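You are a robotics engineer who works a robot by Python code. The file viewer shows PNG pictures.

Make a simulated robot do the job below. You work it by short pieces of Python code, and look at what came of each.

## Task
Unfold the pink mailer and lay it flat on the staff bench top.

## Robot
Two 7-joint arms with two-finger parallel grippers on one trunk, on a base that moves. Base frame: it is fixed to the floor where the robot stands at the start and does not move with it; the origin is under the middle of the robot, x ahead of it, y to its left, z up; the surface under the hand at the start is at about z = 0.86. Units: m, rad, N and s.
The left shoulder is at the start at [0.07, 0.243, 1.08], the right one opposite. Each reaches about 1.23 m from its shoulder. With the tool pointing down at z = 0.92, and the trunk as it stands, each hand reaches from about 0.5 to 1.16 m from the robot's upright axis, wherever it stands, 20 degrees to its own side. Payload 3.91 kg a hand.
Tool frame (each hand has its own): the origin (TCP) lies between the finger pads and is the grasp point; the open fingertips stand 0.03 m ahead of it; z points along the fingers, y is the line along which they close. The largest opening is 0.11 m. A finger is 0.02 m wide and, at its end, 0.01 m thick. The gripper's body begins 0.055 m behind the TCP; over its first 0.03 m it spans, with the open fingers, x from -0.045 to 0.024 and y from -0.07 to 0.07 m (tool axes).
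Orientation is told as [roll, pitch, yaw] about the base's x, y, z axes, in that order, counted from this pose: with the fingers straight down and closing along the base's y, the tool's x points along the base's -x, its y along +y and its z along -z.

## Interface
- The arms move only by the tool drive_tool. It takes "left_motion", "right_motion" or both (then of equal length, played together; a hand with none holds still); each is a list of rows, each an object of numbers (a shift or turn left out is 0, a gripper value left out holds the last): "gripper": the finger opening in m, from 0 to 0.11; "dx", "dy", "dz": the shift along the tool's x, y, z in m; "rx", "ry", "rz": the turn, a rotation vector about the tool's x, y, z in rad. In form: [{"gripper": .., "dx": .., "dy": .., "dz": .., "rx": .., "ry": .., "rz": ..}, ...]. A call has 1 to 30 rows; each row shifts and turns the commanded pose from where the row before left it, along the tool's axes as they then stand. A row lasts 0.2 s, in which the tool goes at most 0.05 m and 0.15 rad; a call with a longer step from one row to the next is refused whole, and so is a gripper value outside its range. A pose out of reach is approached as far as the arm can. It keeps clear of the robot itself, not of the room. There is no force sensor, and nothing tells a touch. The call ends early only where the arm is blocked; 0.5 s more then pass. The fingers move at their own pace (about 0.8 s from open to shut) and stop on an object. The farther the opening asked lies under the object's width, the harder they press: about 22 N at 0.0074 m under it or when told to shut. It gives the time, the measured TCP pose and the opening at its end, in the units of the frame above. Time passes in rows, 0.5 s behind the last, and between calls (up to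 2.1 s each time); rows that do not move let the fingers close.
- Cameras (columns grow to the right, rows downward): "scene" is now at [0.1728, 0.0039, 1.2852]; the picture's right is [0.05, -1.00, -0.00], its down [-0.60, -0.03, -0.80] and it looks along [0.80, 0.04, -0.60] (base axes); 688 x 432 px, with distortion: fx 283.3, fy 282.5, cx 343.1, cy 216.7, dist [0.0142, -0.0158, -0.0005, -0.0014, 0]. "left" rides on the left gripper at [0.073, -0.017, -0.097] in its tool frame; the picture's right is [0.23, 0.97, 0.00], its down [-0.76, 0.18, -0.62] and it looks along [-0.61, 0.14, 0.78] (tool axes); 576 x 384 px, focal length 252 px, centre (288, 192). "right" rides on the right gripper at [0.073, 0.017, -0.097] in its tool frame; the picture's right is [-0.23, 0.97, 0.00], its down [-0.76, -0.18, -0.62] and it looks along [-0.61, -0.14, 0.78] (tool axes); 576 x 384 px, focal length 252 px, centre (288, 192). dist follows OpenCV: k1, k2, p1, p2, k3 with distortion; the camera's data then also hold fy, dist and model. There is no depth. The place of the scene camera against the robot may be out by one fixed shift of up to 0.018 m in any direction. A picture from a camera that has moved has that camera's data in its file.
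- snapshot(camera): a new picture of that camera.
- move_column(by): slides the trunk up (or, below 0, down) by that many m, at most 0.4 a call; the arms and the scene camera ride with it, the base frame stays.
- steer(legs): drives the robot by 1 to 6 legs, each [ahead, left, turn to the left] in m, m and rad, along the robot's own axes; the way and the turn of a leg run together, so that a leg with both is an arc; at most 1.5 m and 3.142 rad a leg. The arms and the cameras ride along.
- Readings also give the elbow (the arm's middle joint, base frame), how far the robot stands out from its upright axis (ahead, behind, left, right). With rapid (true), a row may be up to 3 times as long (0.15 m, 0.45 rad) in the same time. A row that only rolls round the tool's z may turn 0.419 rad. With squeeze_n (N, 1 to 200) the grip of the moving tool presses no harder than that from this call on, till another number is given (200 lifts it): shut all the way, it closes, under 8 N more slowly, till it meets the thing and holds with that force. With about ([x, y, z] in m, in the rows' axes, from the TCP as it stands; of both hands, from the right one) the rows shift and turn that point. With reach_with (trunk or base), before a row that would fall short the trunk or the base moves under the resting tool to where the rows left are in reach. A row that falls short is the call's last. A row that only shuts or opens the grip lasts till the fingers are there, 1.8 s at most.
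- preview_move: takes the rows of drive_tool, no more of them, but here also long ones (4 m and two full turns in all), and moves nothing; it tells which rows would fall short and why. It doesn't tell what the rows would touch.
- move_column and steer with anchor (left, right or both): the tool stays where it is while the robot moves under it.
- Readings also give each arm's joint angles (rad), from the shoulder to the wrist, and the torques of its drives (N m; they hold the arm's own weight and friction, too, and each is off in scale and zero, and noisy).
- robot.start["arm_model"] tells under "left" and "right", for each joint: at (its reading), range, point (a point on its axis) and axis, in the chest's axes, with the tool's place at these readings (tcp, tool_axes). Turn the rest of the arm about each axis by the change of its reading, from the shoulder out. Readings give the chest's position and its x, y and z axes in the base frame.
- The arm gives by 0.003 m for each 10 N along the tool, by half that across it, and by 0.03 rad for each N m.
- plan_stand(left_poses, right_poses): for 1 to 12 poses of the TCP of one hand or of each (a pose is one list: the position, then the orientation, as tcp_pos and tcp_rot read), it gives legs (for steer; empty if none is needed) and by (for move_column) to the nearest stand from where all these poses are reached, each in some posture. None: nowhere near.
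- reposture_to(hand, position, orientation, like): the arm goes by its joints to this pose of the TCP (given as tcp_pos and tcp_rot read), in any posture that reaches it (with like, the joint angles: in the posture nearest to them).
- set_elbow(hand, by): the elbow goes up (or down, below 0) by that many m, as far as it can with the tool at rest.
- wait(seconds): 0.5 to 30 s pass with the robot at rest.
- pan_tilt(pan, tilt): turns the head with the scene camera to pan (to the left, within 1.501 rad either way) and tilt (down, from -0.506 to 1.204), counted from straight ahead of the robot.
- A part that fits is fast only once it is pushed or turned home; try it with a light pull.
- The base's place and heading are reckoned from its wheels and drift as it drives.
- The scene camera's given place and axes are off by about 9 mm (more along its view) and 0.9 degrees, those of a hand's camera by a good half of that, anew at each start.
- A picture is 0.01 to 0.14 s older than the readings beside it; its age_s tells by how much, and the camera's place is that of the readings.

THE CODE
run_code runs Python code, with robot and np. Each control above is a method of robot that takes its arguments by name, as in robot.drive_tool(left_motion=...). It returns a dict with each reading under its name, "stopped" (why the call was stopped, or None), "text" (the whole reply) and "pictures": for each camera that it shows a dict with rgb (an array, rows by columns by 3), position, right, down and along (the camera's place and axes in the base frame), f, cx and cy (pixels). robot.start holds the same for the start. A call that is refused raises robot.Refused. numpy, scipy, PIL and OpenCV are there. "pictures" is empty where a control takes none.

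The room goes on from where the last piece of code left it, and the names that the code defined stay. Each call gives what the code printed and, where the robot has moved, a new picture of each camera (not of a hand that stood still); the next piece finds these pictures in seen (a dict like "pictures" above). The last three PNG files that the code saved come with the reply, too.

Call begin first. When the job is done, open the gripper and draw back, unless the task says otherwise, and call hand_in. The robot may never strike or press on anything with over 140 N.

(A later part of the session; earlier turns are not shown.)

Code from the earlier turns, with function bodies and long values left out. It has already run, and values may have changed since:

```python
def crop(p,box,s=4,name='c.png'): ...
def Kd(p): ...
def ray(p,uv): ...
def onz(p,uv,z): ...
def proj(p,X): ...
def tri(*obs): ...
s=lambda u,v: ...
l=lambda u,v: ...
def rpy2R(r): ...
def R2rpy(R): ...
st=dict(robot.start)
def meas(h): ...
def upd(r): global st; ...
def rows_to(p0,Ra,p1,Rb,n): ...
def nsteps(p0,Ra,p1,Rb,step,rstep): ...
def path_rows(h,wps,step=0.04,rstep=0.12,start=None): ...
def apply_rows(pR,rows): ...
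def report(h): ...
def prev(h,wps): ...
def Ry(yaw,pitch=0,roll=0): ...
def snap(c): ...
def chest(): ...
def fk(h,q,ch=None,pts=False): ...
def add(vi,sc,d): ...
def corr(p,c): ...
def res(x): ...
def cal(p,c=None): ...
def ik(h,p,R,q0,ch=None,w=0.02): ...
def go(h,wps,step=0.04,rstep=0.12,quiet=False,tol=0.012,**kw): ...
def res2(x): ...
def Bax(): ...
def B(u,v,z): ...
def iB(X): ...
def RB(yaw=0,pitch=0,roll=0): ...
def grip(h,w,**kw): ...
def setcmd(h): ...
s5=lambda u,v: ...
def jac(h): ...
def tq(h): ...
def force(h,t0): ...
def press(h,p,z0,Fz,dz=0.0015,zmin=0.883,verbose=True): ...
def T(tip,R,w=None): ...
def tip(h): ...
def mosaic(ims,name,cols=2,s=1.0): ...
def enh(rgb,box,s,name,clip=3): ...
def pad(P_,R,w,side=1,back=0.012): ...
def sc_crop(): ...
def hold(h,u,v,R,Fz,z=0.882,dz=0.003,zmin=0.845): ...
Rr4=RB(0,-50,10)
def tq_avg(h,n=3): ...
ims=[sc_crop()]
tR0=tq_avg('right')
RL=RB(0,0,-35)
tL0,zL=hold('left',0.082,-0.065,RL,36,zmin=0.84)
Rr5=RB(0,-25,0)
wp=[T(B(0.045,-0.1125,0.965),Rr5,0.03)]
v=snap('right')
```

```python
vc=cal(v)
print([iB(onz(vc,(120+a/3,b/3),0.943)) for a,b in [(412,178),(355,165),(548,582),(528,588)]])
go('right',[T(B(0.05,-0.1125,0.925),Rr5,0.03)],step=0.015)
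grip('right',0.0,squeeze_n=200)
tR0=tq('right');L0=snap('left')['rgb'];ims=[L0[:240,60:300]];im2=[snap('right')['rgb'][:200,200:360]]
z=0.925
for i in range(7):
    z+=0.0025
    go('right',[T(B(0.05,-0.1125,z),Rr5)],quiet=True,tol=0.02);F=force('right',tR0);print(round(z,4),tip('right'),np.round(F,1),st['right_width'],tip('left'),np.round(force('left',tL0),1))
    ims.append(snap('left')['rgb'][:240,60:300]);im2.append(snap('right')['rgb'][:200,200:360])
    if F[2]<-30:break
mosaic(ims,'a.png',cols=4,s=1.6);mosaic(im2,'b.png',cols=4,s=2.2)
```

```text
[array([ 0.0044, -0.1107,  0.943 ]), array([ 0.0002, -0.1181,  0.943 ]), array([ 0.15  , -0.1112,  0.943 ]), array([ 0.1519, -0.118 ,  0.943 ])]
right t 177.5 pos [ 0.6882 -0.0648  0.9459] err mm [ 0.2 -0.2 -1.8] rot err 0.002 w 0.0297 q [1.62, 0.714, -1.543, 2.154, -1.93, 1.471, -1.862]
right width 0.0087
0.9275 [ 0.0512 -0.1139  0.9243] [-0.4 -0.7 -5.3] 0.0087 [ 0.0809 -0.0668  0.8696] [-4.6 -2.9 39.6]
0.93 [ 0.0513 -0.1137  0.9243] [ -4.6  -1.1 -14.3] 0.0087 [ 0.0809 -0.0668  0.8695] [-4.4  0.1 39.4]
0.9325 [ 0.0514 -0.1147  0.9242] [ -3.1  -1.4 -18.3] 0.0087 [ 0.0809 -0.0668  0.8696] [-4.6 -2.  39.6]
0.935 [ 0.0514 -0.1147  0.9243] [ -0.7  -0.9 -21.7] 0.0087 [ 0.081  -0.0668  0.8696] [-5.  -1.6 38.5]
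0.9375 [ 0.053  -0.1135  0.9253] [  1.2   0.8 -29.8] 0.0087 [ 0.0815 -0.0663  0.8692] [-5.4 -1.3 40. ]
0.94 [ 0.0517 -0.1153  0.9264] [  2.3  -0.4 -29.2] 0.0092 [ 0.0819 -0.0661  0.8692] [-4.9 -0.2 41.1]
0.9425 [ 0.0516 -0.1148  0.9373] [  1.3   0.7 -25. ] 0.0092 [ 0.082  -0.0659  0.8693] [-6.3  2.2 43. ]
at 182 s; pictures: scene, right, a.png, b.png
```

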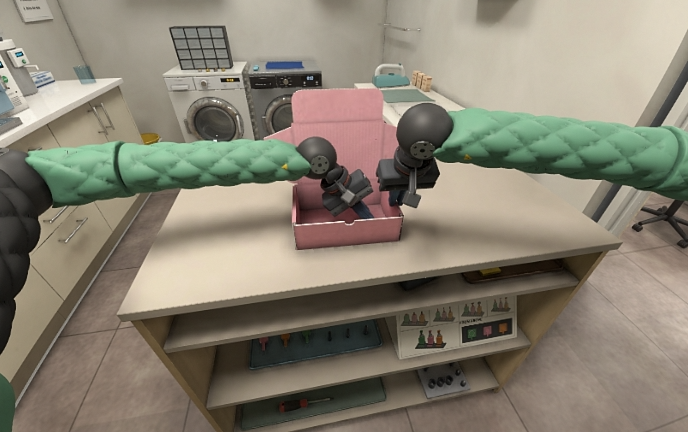

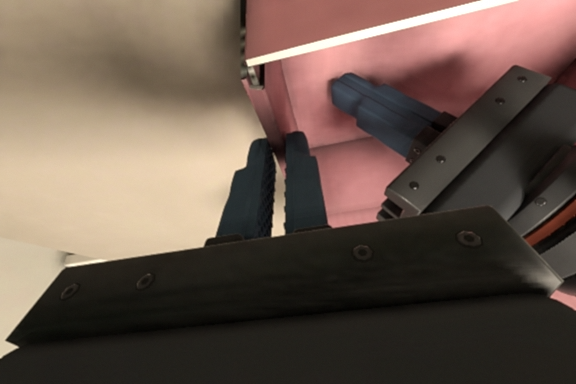

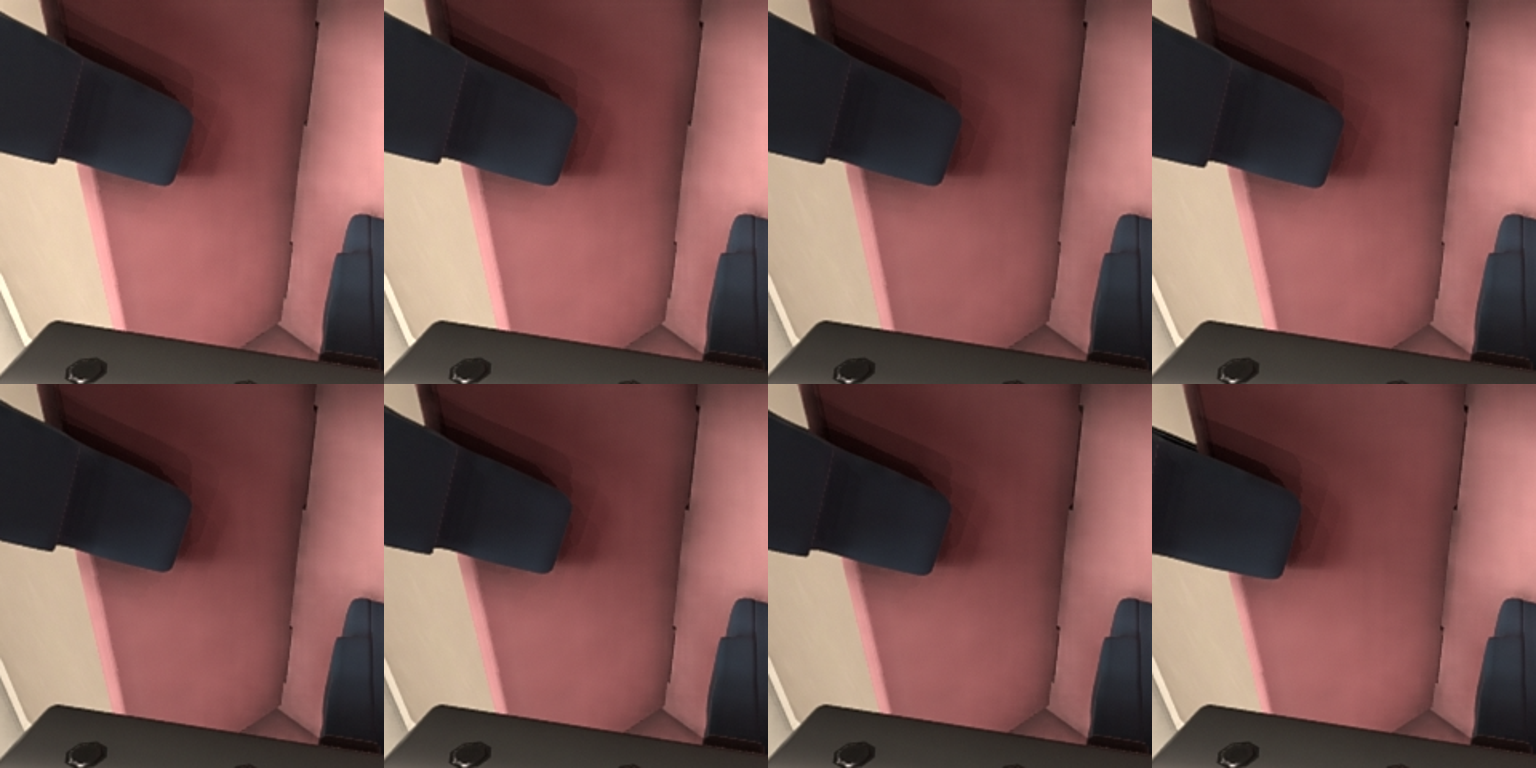

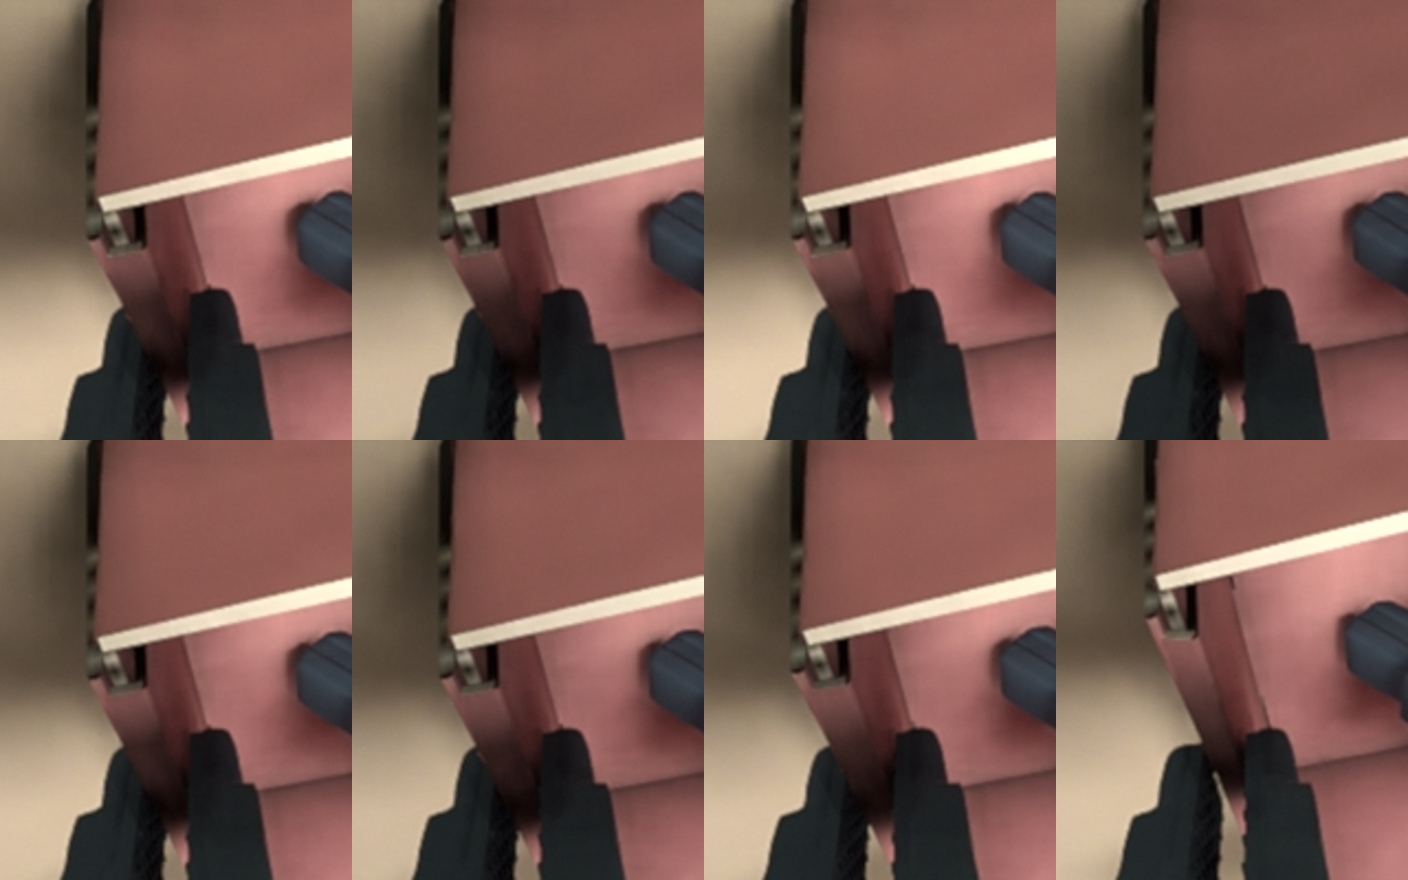

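```python
grip('right',0.03)
go('right',[T(B(0.045,-0.113,0.97),Rr5)],step=0.015,tol=0.02);setcmd('right')
def lcrop(): return snap('left')['rgb'][:220,190:310]
ims=[lcrop()]
Rr6=RB(0,-10,25)
go('right',[T(B(0.06,-0.15,0.97),Rr6,0.0),T(B(0.07,-0.137,0.933),Rr6,0.0)],step=0.02)
tR0=tq('right')
for vv in np.arange(-0.135,-0.108,0.002):
    go('right',[T(B(0.07,vv,0.933),Rr6)],quiet=True,tol=0.025);F=force('right',tR0);print(round(vv,3),tip('right'),np.round(F,1),tip('left'))
    if F[1]<-3: ims.append(lcrop())
    if F[1]<-20:break
mosaic(ims,'a.png',cols=4,s=3)
```

```text
right width 0.0302
right t 183.8 pos [ 0.6852 -0.0663  0.9909] err mm [ 2.  -0.4 -1.8] rot err 0.006 w 0.0302 q [1.665, 0.714, -1.497, 2.154, -1.857, 1.517, -1.876]
right t 186.0 pos [ 0.7201 -0.0946  0.9564] err mm [-0.3 -0.2  1.1] rot err 0.003 w 0.0 q [1.473, 0.824, -1.367, 1.986, -1.473, 1.258, -2.211]
-0.135 [ 0.0691 -0.1352  0.9329] [-0.4  1.3 -1.3] [ 0.082  -0.0659  0.869 ]
-0.133 [ 0.0687 -0.1343  0.9342] [ 0.8  1.6 -1.5] [ 0.082  -0.0659  0.869 ]
-0.131 [ 0.0705 -0.1317  0.9332] [ 0.5  1.  -2.8] [ 0.082  -0.0659  0.869 ]
-0.129 [ 0.0695 -0.1291  0.9335] [ 1.5  0.8 -1.8] [ 0.082  -0.0659  0.8691]
-0.127 [ 0.0695 -0.1287  0.9335] [-0.3 -4.3 -0.5] [ 0.082  -0.0659  0.8691]
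-0.125 [ 0.0697 -0.1278  0.9339] [-1.2 -7.6 -2.1] [ 0.082 -0.066  0.869]
-0.123 [ 0.0689 -0.1275  0.9345] [ -1.9 -11.2  -3. ] [ 0.082  -0.0659  0.869 ]
-0.121 [ 0.0692 -0.1268  0.9327] [ -3.8 -15.8  -3. ] [ 0.082  -0.0659  0.869 ]
-0.119 [ 0.0694 -0.1265  0.9333] [ -1.9 -18.7  -3.8] [ 0.082  -0.0659  0.869 ]
-0.117 [ 0.0693 -0.126   0.9333] [ -6.1 -26.   -3.6] [ 0.082  -0.066   0.8691]
at 191 s; pictures: scene, right, a.png
```

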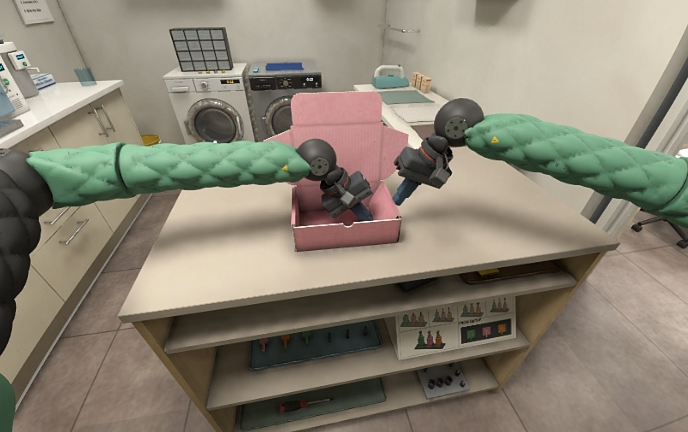

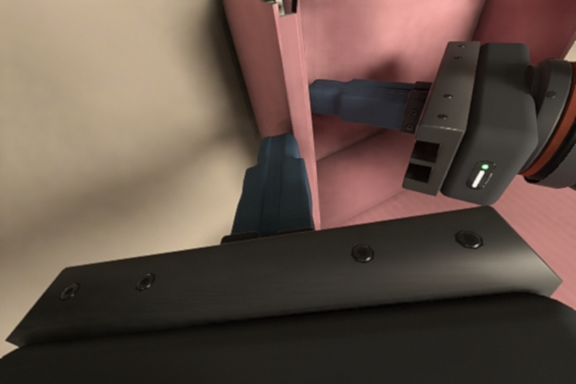

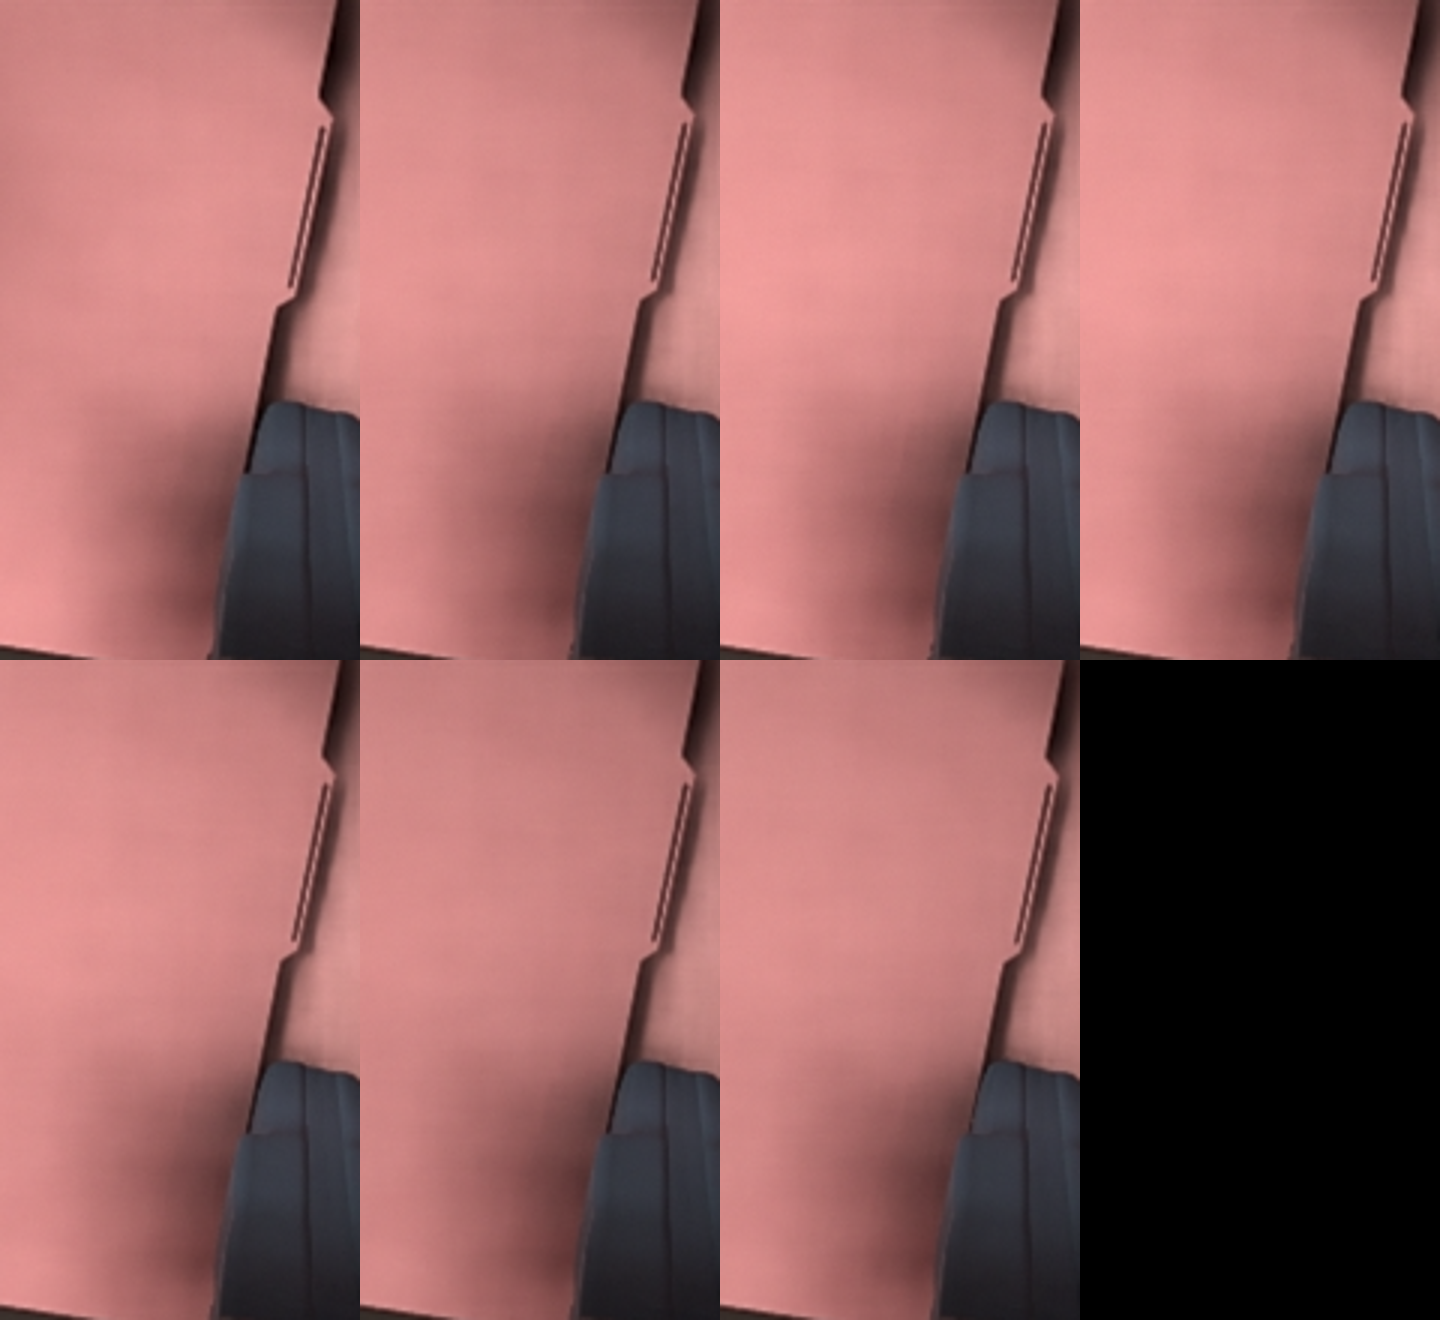

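```python
go('right',[T(B(0.07,-0.14,0.935),Rr6)],step=0.01,tol=0.025)
go('right',[T(B(0.03,-0.2,1.0),RB(0,-10,0))],step=0.03)
go('left',[T(B(0.082,-0.065,0.875),RL)],step=0.012,tol=0.025);setcmd('left')
go('left',[T(B(0.082,-0.02,0.885),RB(0,0,-25)),T(B(0.08,0.02,0.92),RB(0,0,-15))],step=0.015)
v=snap('left');crop(v,(0,0,576,260),2,'a.png')
sc=snap('scene');crop(sc,(260,140,430,260),6,'c.png')
```

```text
right t 191.6 pos [ 0.7192 -0.0975  0.957 ] err mm [-1.7 -0.1 -0.3] rot err 0.005 w 0.0 q [1.475, 0.831, -1.368, 1.986, -1.47, 1.258, -2.217]
right t 192.9 pos [ 0.6894 -0.1528  1.026 ] err mm [-0.4  0.3  1.4] rot err 0.012 w 0.0 q [1.679, 0.829, -1.438, 2.066, -1.569, 1.628, -2.072]
left t 194.5 pos [0.7191 0.0012 0.8966] err mm [ 0.1 -2.6  1.1] rot err 0.003 w 0.0 q [1.571, 0.721, -1.63, 1.979, -1.506, 0.913, -1.744]
left t 197.3 pos [0.7028 0.0796 0.944 ] err mm [-0.8  0.2 -0.1] rot err 0.003 w 0.0 q [1.751, 0.757, -1.674, 1.997, -1.41, 1.272, -1.74]
at 197 s; pictures: scene, right, left, a.png, c.png
```

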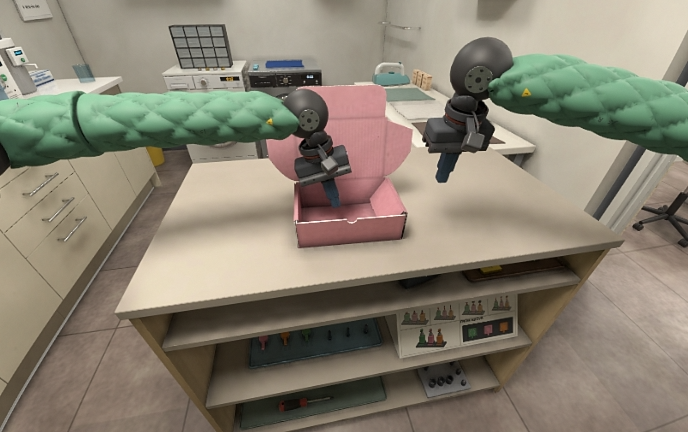

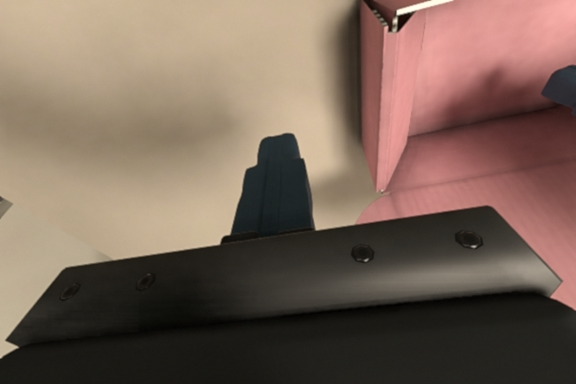

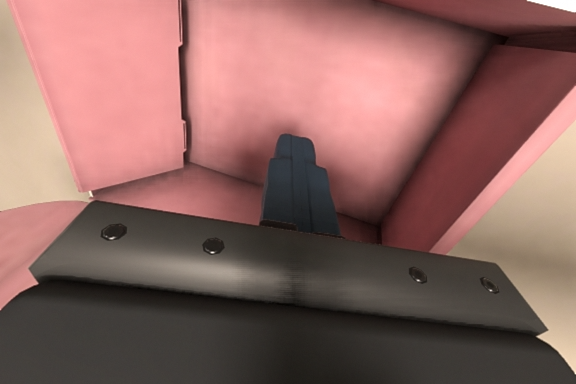

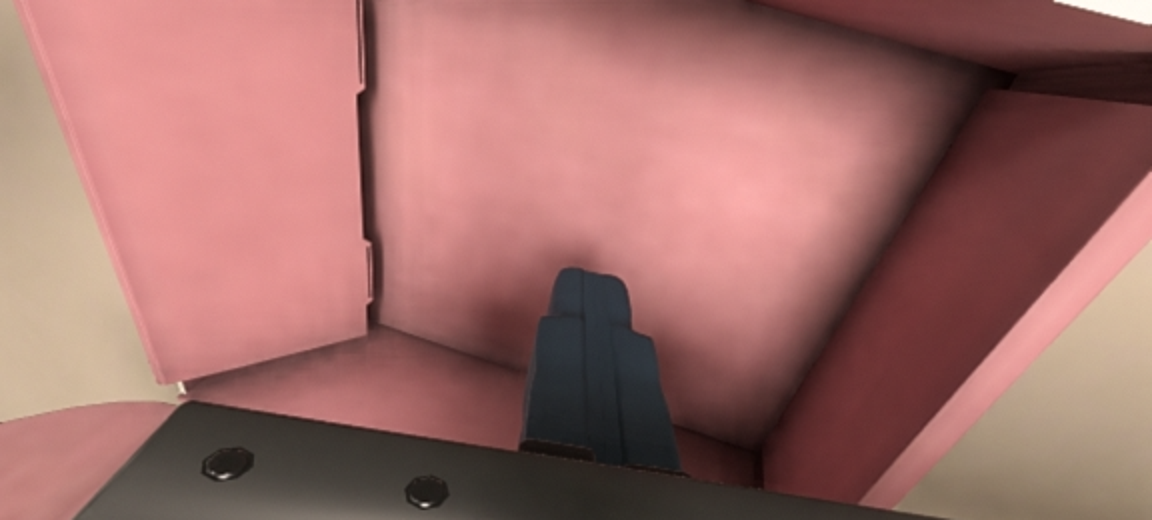

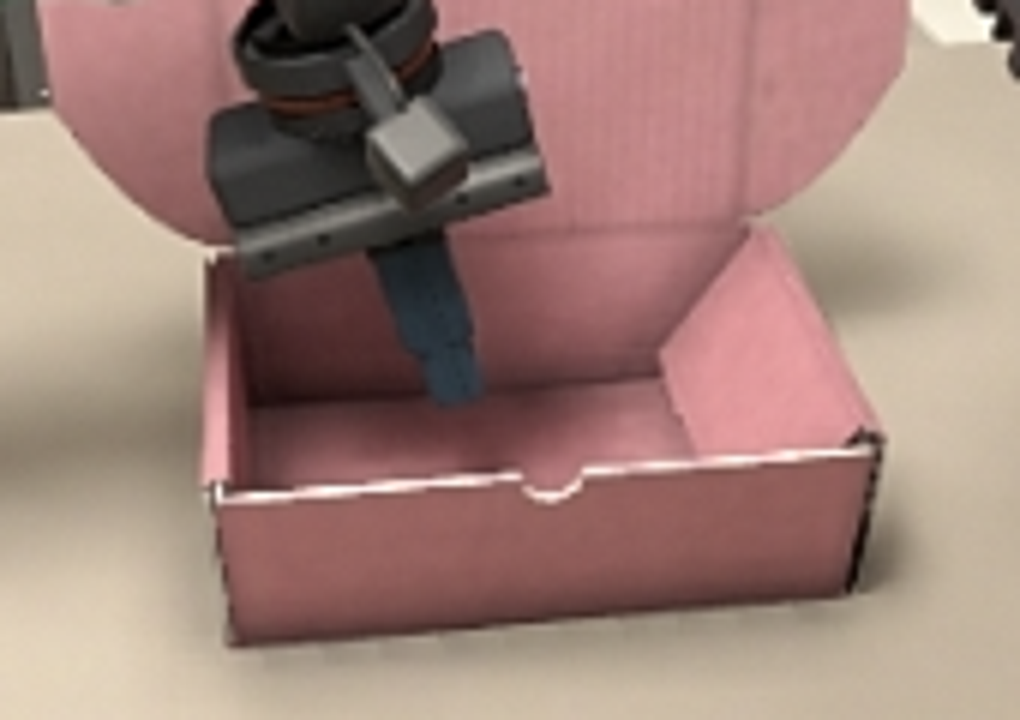

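```python
scc=cal(sc,'scene')
for uv,z in [((233,645),0.867),((850,594),0.867),((203,483),.942),((207,258),.942),((885,437),.942)]:
    print(iB(onz(scc,(260+uv[0]/6,140+uv[1]/6),z)))
vc=cal(v)
for uv,z in [((762,452),.869),((990,90),.869),((862,500),.943),((1150,170),.943)]: print(iB(onz(vc,np.array(uv)/2,z)))
print(tri((scc,(260+660/6,140+355/6)),(vc,(367/2,336/2)))[1],iB(tri((scc,(260+660/6,140+355/6)),(vc,(367/2,336/2)))[0]))
```

```text
[-0.0003  0.1114  0.867 ]
[ 0.0021 -0.1221  0.867 ]
[0.0005 0.1151 0.942 ]
[0.1534 0.1163 0.942 ]
[ 0.0011 -0.1245  0.942 ]
[0.1494 0.1061 0.869 ]
[0.0086 0.1053 0.869 ]
[0.0969 0.1061 0.943 ]
[0.0144 0.1055 0.943 ]
[0.0004, 0.0004] [ 0.1531 -0.077   0.8803]
at 197 s; pictures: none, as the robot has not moved
```

```python
BO=B(0.001,-0.003,0)
go('left',[T(B(0.07,0.03,0.98),RB(0,0,-10)),T(B(0.02,0.19,1.0),RB(0,-25,0),0.03)],step=0.03)
setcmd('right');RR=RB(0,0,35)
wp=[T(B(0.05,-0.03,0.99),RB(0,0,20),0.0),T(B(0.082,0.05,0.96),RR,0.0),T(B(0.082,0.058,0.89),RR,0.0)]
prev('right',wp);go('right',wp,step=0.025)
tR0,zR=hold('right',0.082,0.058,RR,36,zmin=0.84)
setcmd('left')
wp=[T(B(0.045,0.1125,0.965),Rr5,0.03)]
prev('left',wp+[T(B(0.05,0.1125,0.925),Rr5,0.03)]);go('left',wp,step=0.025)
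v=snap('left');crop(v,(120,0,480,240),3,'a.png')
```

```text
left t 200.1 pos [0.6067 0.2257 1.0213] err mm [-0.2  0.5 -1.4] rot err 0.005 w 0.03 q [1.991, 1.025, -1.737, 2.363, -1.724, 1.52, -1.635]
every row is in reach
right t 203.9 pos [0.7028 0.0944 0.9098] err mm [-1.2  0.5 -0.7] rot err 0.004 w 0.0 q [1.382, 0.524, -1.351, 1.859, -1.429, 1.183, -2.047]
right hold 0.855 [0.082  0.0573 0.8698] [ 4.5  3.1 38.7]
every row is in reach
left t 210.5 pos [0.6464 0.1546 0.9865] err mm [ 1.3  1.3 -1.2] rot err 0.004 w 0.03 q [1.897, 0.846, -1.759, 2.272, -1.815, 1.484, -1.531]
at 211 s; pictures: scene, right, left, a.png
```

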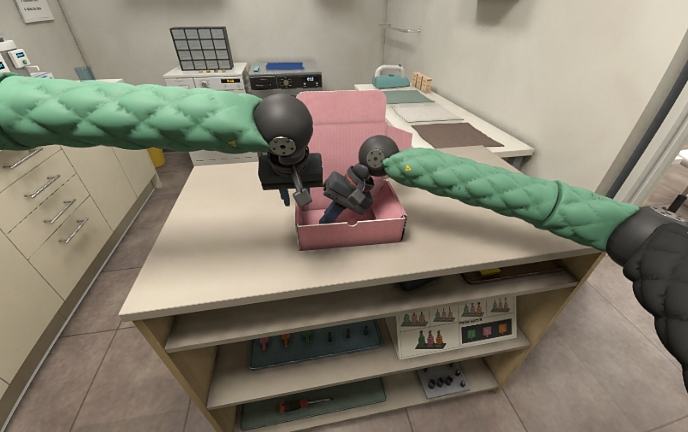

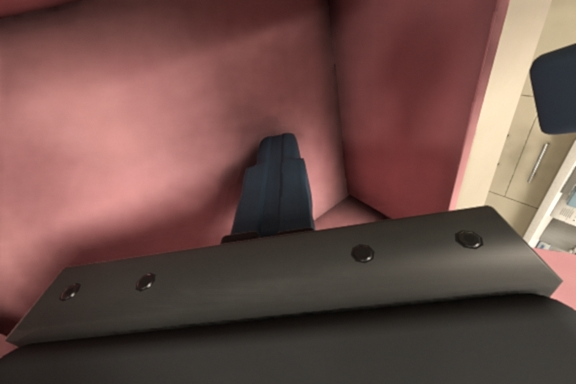

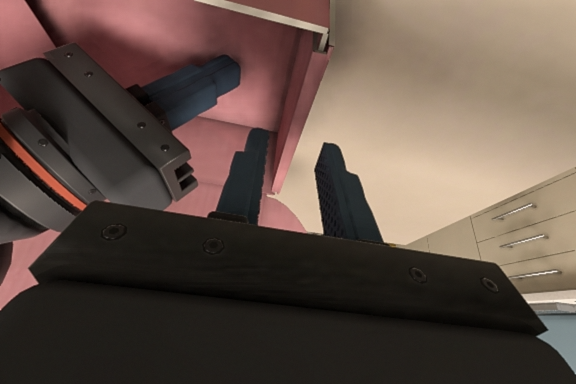

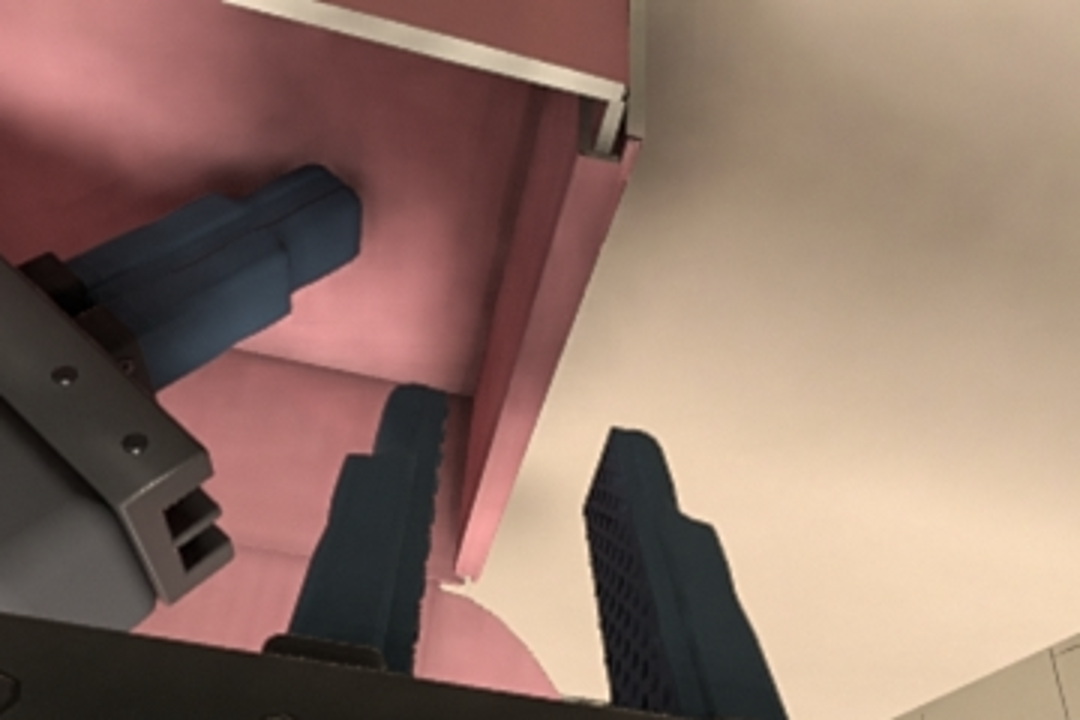

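```python
vc=cal(v)
print([iB(onz(vc,(120+a/3,b/3),0.943)) for a,b in [(578,155),(640,142),(456,572),(477,577)]])
def pinchlift(Fmax):
    go('left',[T(B(0.05,0.1125,0.925),Rr5,0.03)],step=0.015,quiet=True)
    grip('left',0.0,squeeze_n=200);t0=tq('left');z=0.925
    for i in range(7):
        z+=0.0025
        go('left',[T(B(0.05,0.1125,z),Rr5)],quiet=True,tol=0.02);F=force('left',t0);print(round(z,4),tip('left'),np.round(F,1),st['left_width'])
        if F[2]<-Fmax:break
    grip('left',0.03)
    go('left',[T(B(0.045,0.1125,0.965),Rr5)],step=0.015,tol=0.02,quiet=True)
pinchlift(19)
v=snap('right');crop(v,(200,0,576,240),3,'a.png')
```

```text
[array([0.001 , 0.1103, 0.943 ]), array([-0.0033,  0.1185,  0.943 ]), array([0.1429, 0.1113, 0.943 ]), array([0.1438, 0.1182, 0.943 ])]
left width 0.0088
0.9275 [0.052  0.1132 0.9251] [ 0.7 -1.  -4.4] 0.0088
0.93 [0.0519 0.1133 0.925 ] [  0.5   0.6 -11. ] 0.0088
0.9325 [0.052  0.1131 0.9252] [  0.3  -4.  -18.7] 0.0088
0.935 [0.0533 0.1145 0.9245] [  1.9  -1.3 -22.2] 0.0088
left width 0.0298
at 216 s; pictures: scene, a.png
```

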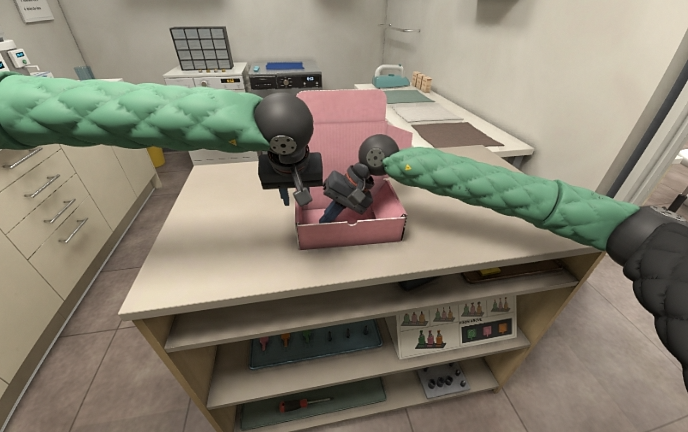

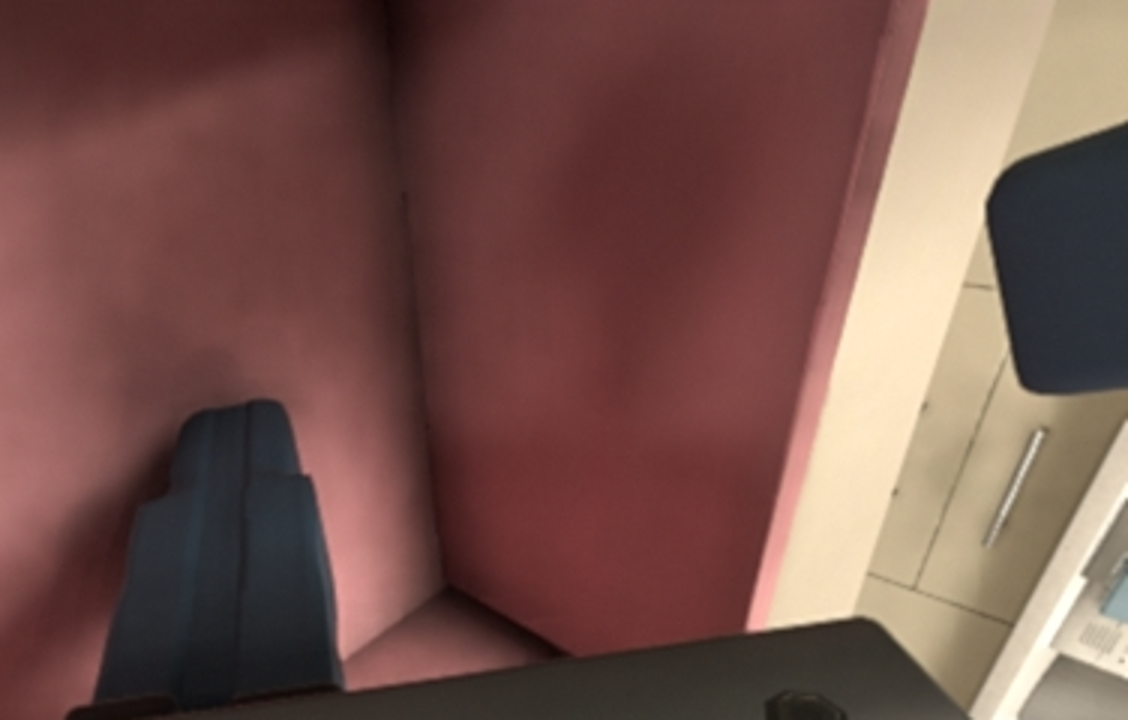

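```python
def pinchlift2(n=7):
    go('left',[T(B(0.05,0.1125,0.925),Rr5,0.03)],step=0.015,quiet=True)
    grip('left',0.0,squeeze_n=200);t0=tq('left');z=0.925;ims=[]
    for i in range(n):
        z+=0.0025
        go('left',[T(B(0.05,0.1125,z),Rr5)],quiet=True,tol=0.025);F=force('left',t0);print(round(z,4),tip('left'),np.round(F,1),st['left_width'],tip('right'))
        ims.append(snap('right')['rgb'][:240,300:540])
        if F[2]<-36 or tip('left')[2]>0.934:break
    grip('left',0.03);ims.append(snap('right')['rgb'][:240,300:540])
    go('left',[T(B(0.045,0.1125,0.965),Rr5)],step=0.015,tol=0.02,quiet=True)
    mosaic(ims,'b.png',cols=4,s=1.5)
pinchlift2(9)
v=snap('right');crop(v,(200,0,576,240),3,'a.png')
```

```text
left width 0.0088
0.9275 [0.0504 0.114  0.926 ] [-0.9  1.  -7.4] 0.0088 [0.082  0.0574 0.8699]
0.93 [0.0505 0.1139 0.926 ] [ -3.2   0.6 -10.4] 0.0088 [0.082  0.0574 0.8699]
0.9325 [0.0506 0.1138 0.9264] [ -4.4  -0.5 -17.2] 0.0088 [0.0821 0.0574 0.8699]
0.935 [0.0517 0.1132 0.9258] [ -4.  -3. -21.] 0.0088 [0.0821 0.0573 0.8699]
0.9375 [0.0535 0.1157 0.9282] [ -2.7  -0.6 -30.3] 0.0088 [0.0827 0.0575 0.8704]
0.94 [0.0537 0.114  0.9303] [ -2.7  -1.  -30.7] 0.0092 [0.0826 0.0568 0.8705]
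0.9425 [0.0533 0.113  0.9329] [ -1.4  -0.1 -30.1] 0.0093 [0.0827 0.0566 0.8703]
0.945 [0.0522 0.1125 0.9357] [ -3.1   0.2 -31.1] 0.0093 [0.0828 0.0565 0.8702]
left width 0.0295
at 223 s; pictures: scene, b.png, a.png
```

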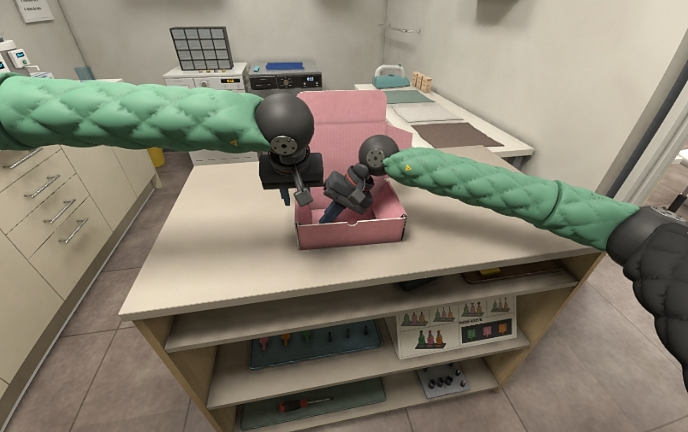

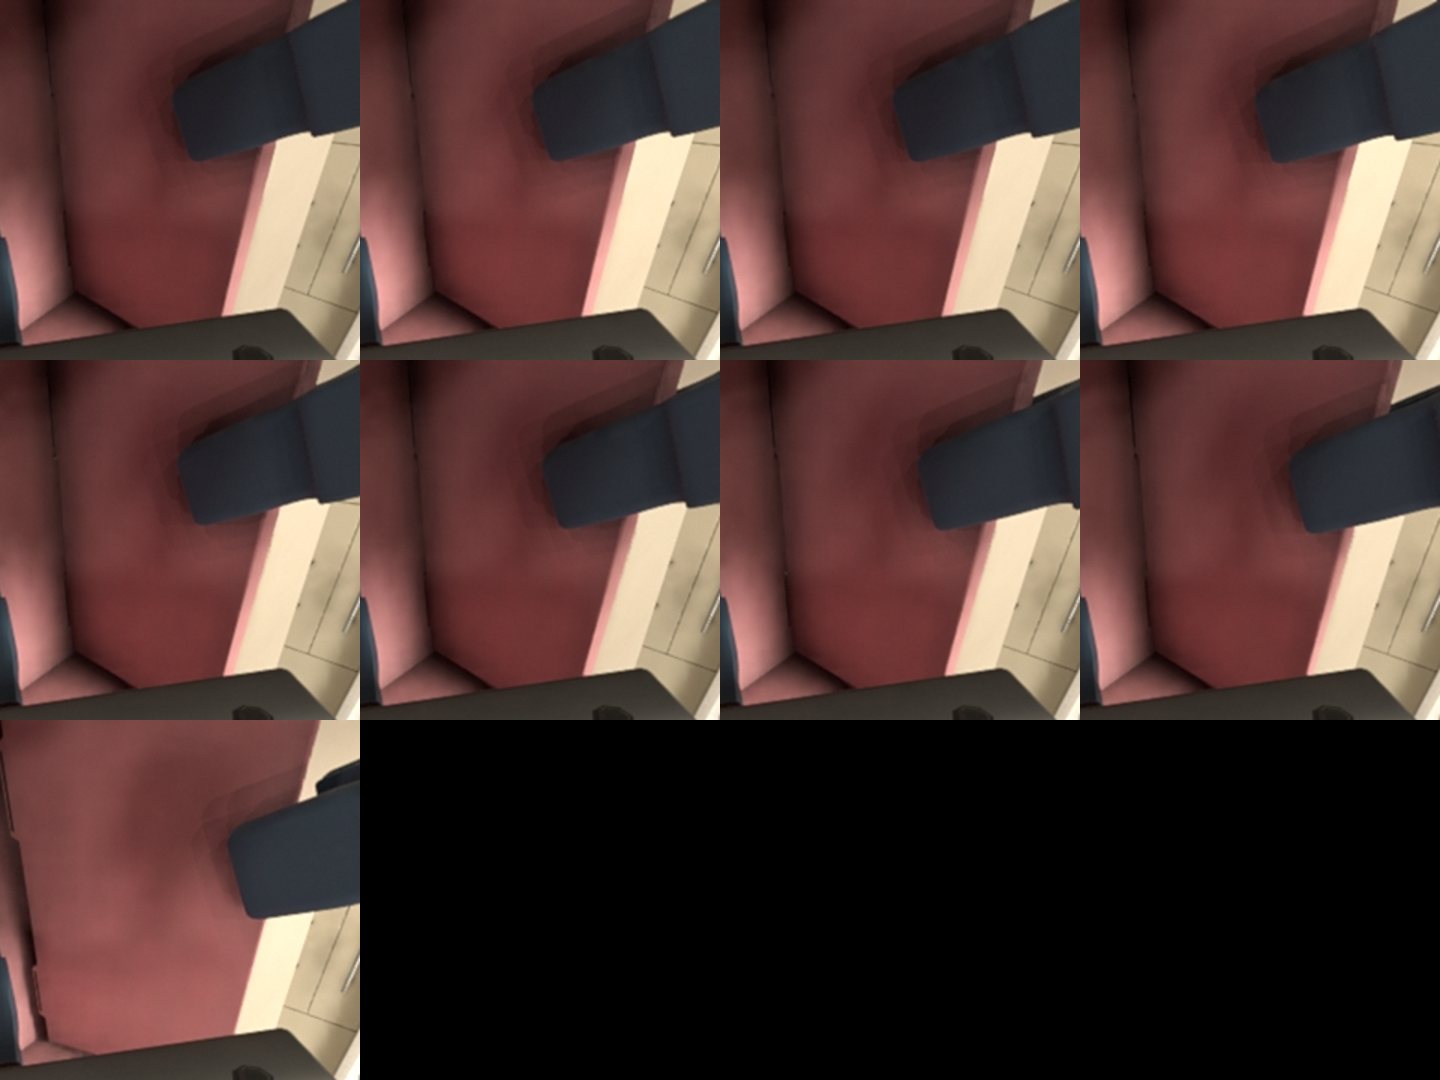

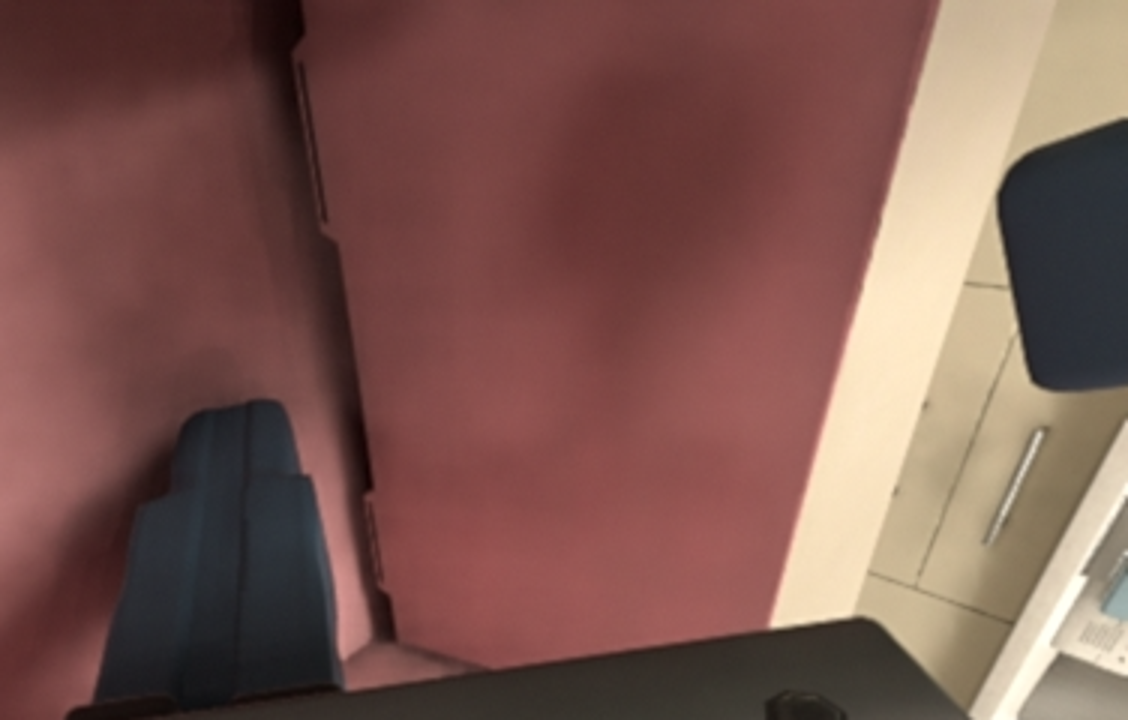

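```python
go('right',[T(B(0.082,0.058,0.878),RR)],step=0.012,tol=0.025);setcmd('right')
RR=RB(0,0,18)
go('right',[T(B(0.08,0.03,0.89),RB(0,0,30)),T(B(0.078,0.005,0.888),RR)],step=0.02)
tR0,zR=hold('right',0.078,0.005,RR,30,zmin=0.84)
setcmd('left')
go('left',[T(B(0.06,0.125,0.975),RB(0,0,0),0.04)],step=0.02)
v=snap('left');crop(v,(120,0,480,240),3,'a.png')
v2=snap('right');crop(v2,(200,0,576,240),3,'b.png')
sc=snap('scene');crop(sc,(260,140,430,260),6,'c.png')
```

```text
right t 224.2 pos [0.7022 0.0927 0.8972] err mm [-1.8 -1.2 -1.3] rot err 0.006 w 0.0 q [1.36, 0.525, -1.358, 1.861, -1.452, 1.173, -2.053]
right t 226.0 pos [0.7094 0.0485 0.9111] err mm [ 1.2  1.  -0.7] rot err 0.006 w 0.0 q [1.484, 0.529, -1.435, 1.866, -1.497, 1.389, -1.988]
right hold 0.855 [0.0778 0.0044 0.8678] [-1.9  1.2 31. ]
left t 232.9 pos [0.6691 0.171  1.0013] err mm [1.  0.9 1.3] rot err 0.008 w 0.0398 q [1.857, 0.841, -1.695, 2.047, -1.363, 1.559, -1.778]
at 233 s; pictures: scene, right, left, a.png, b.png, c.png
```

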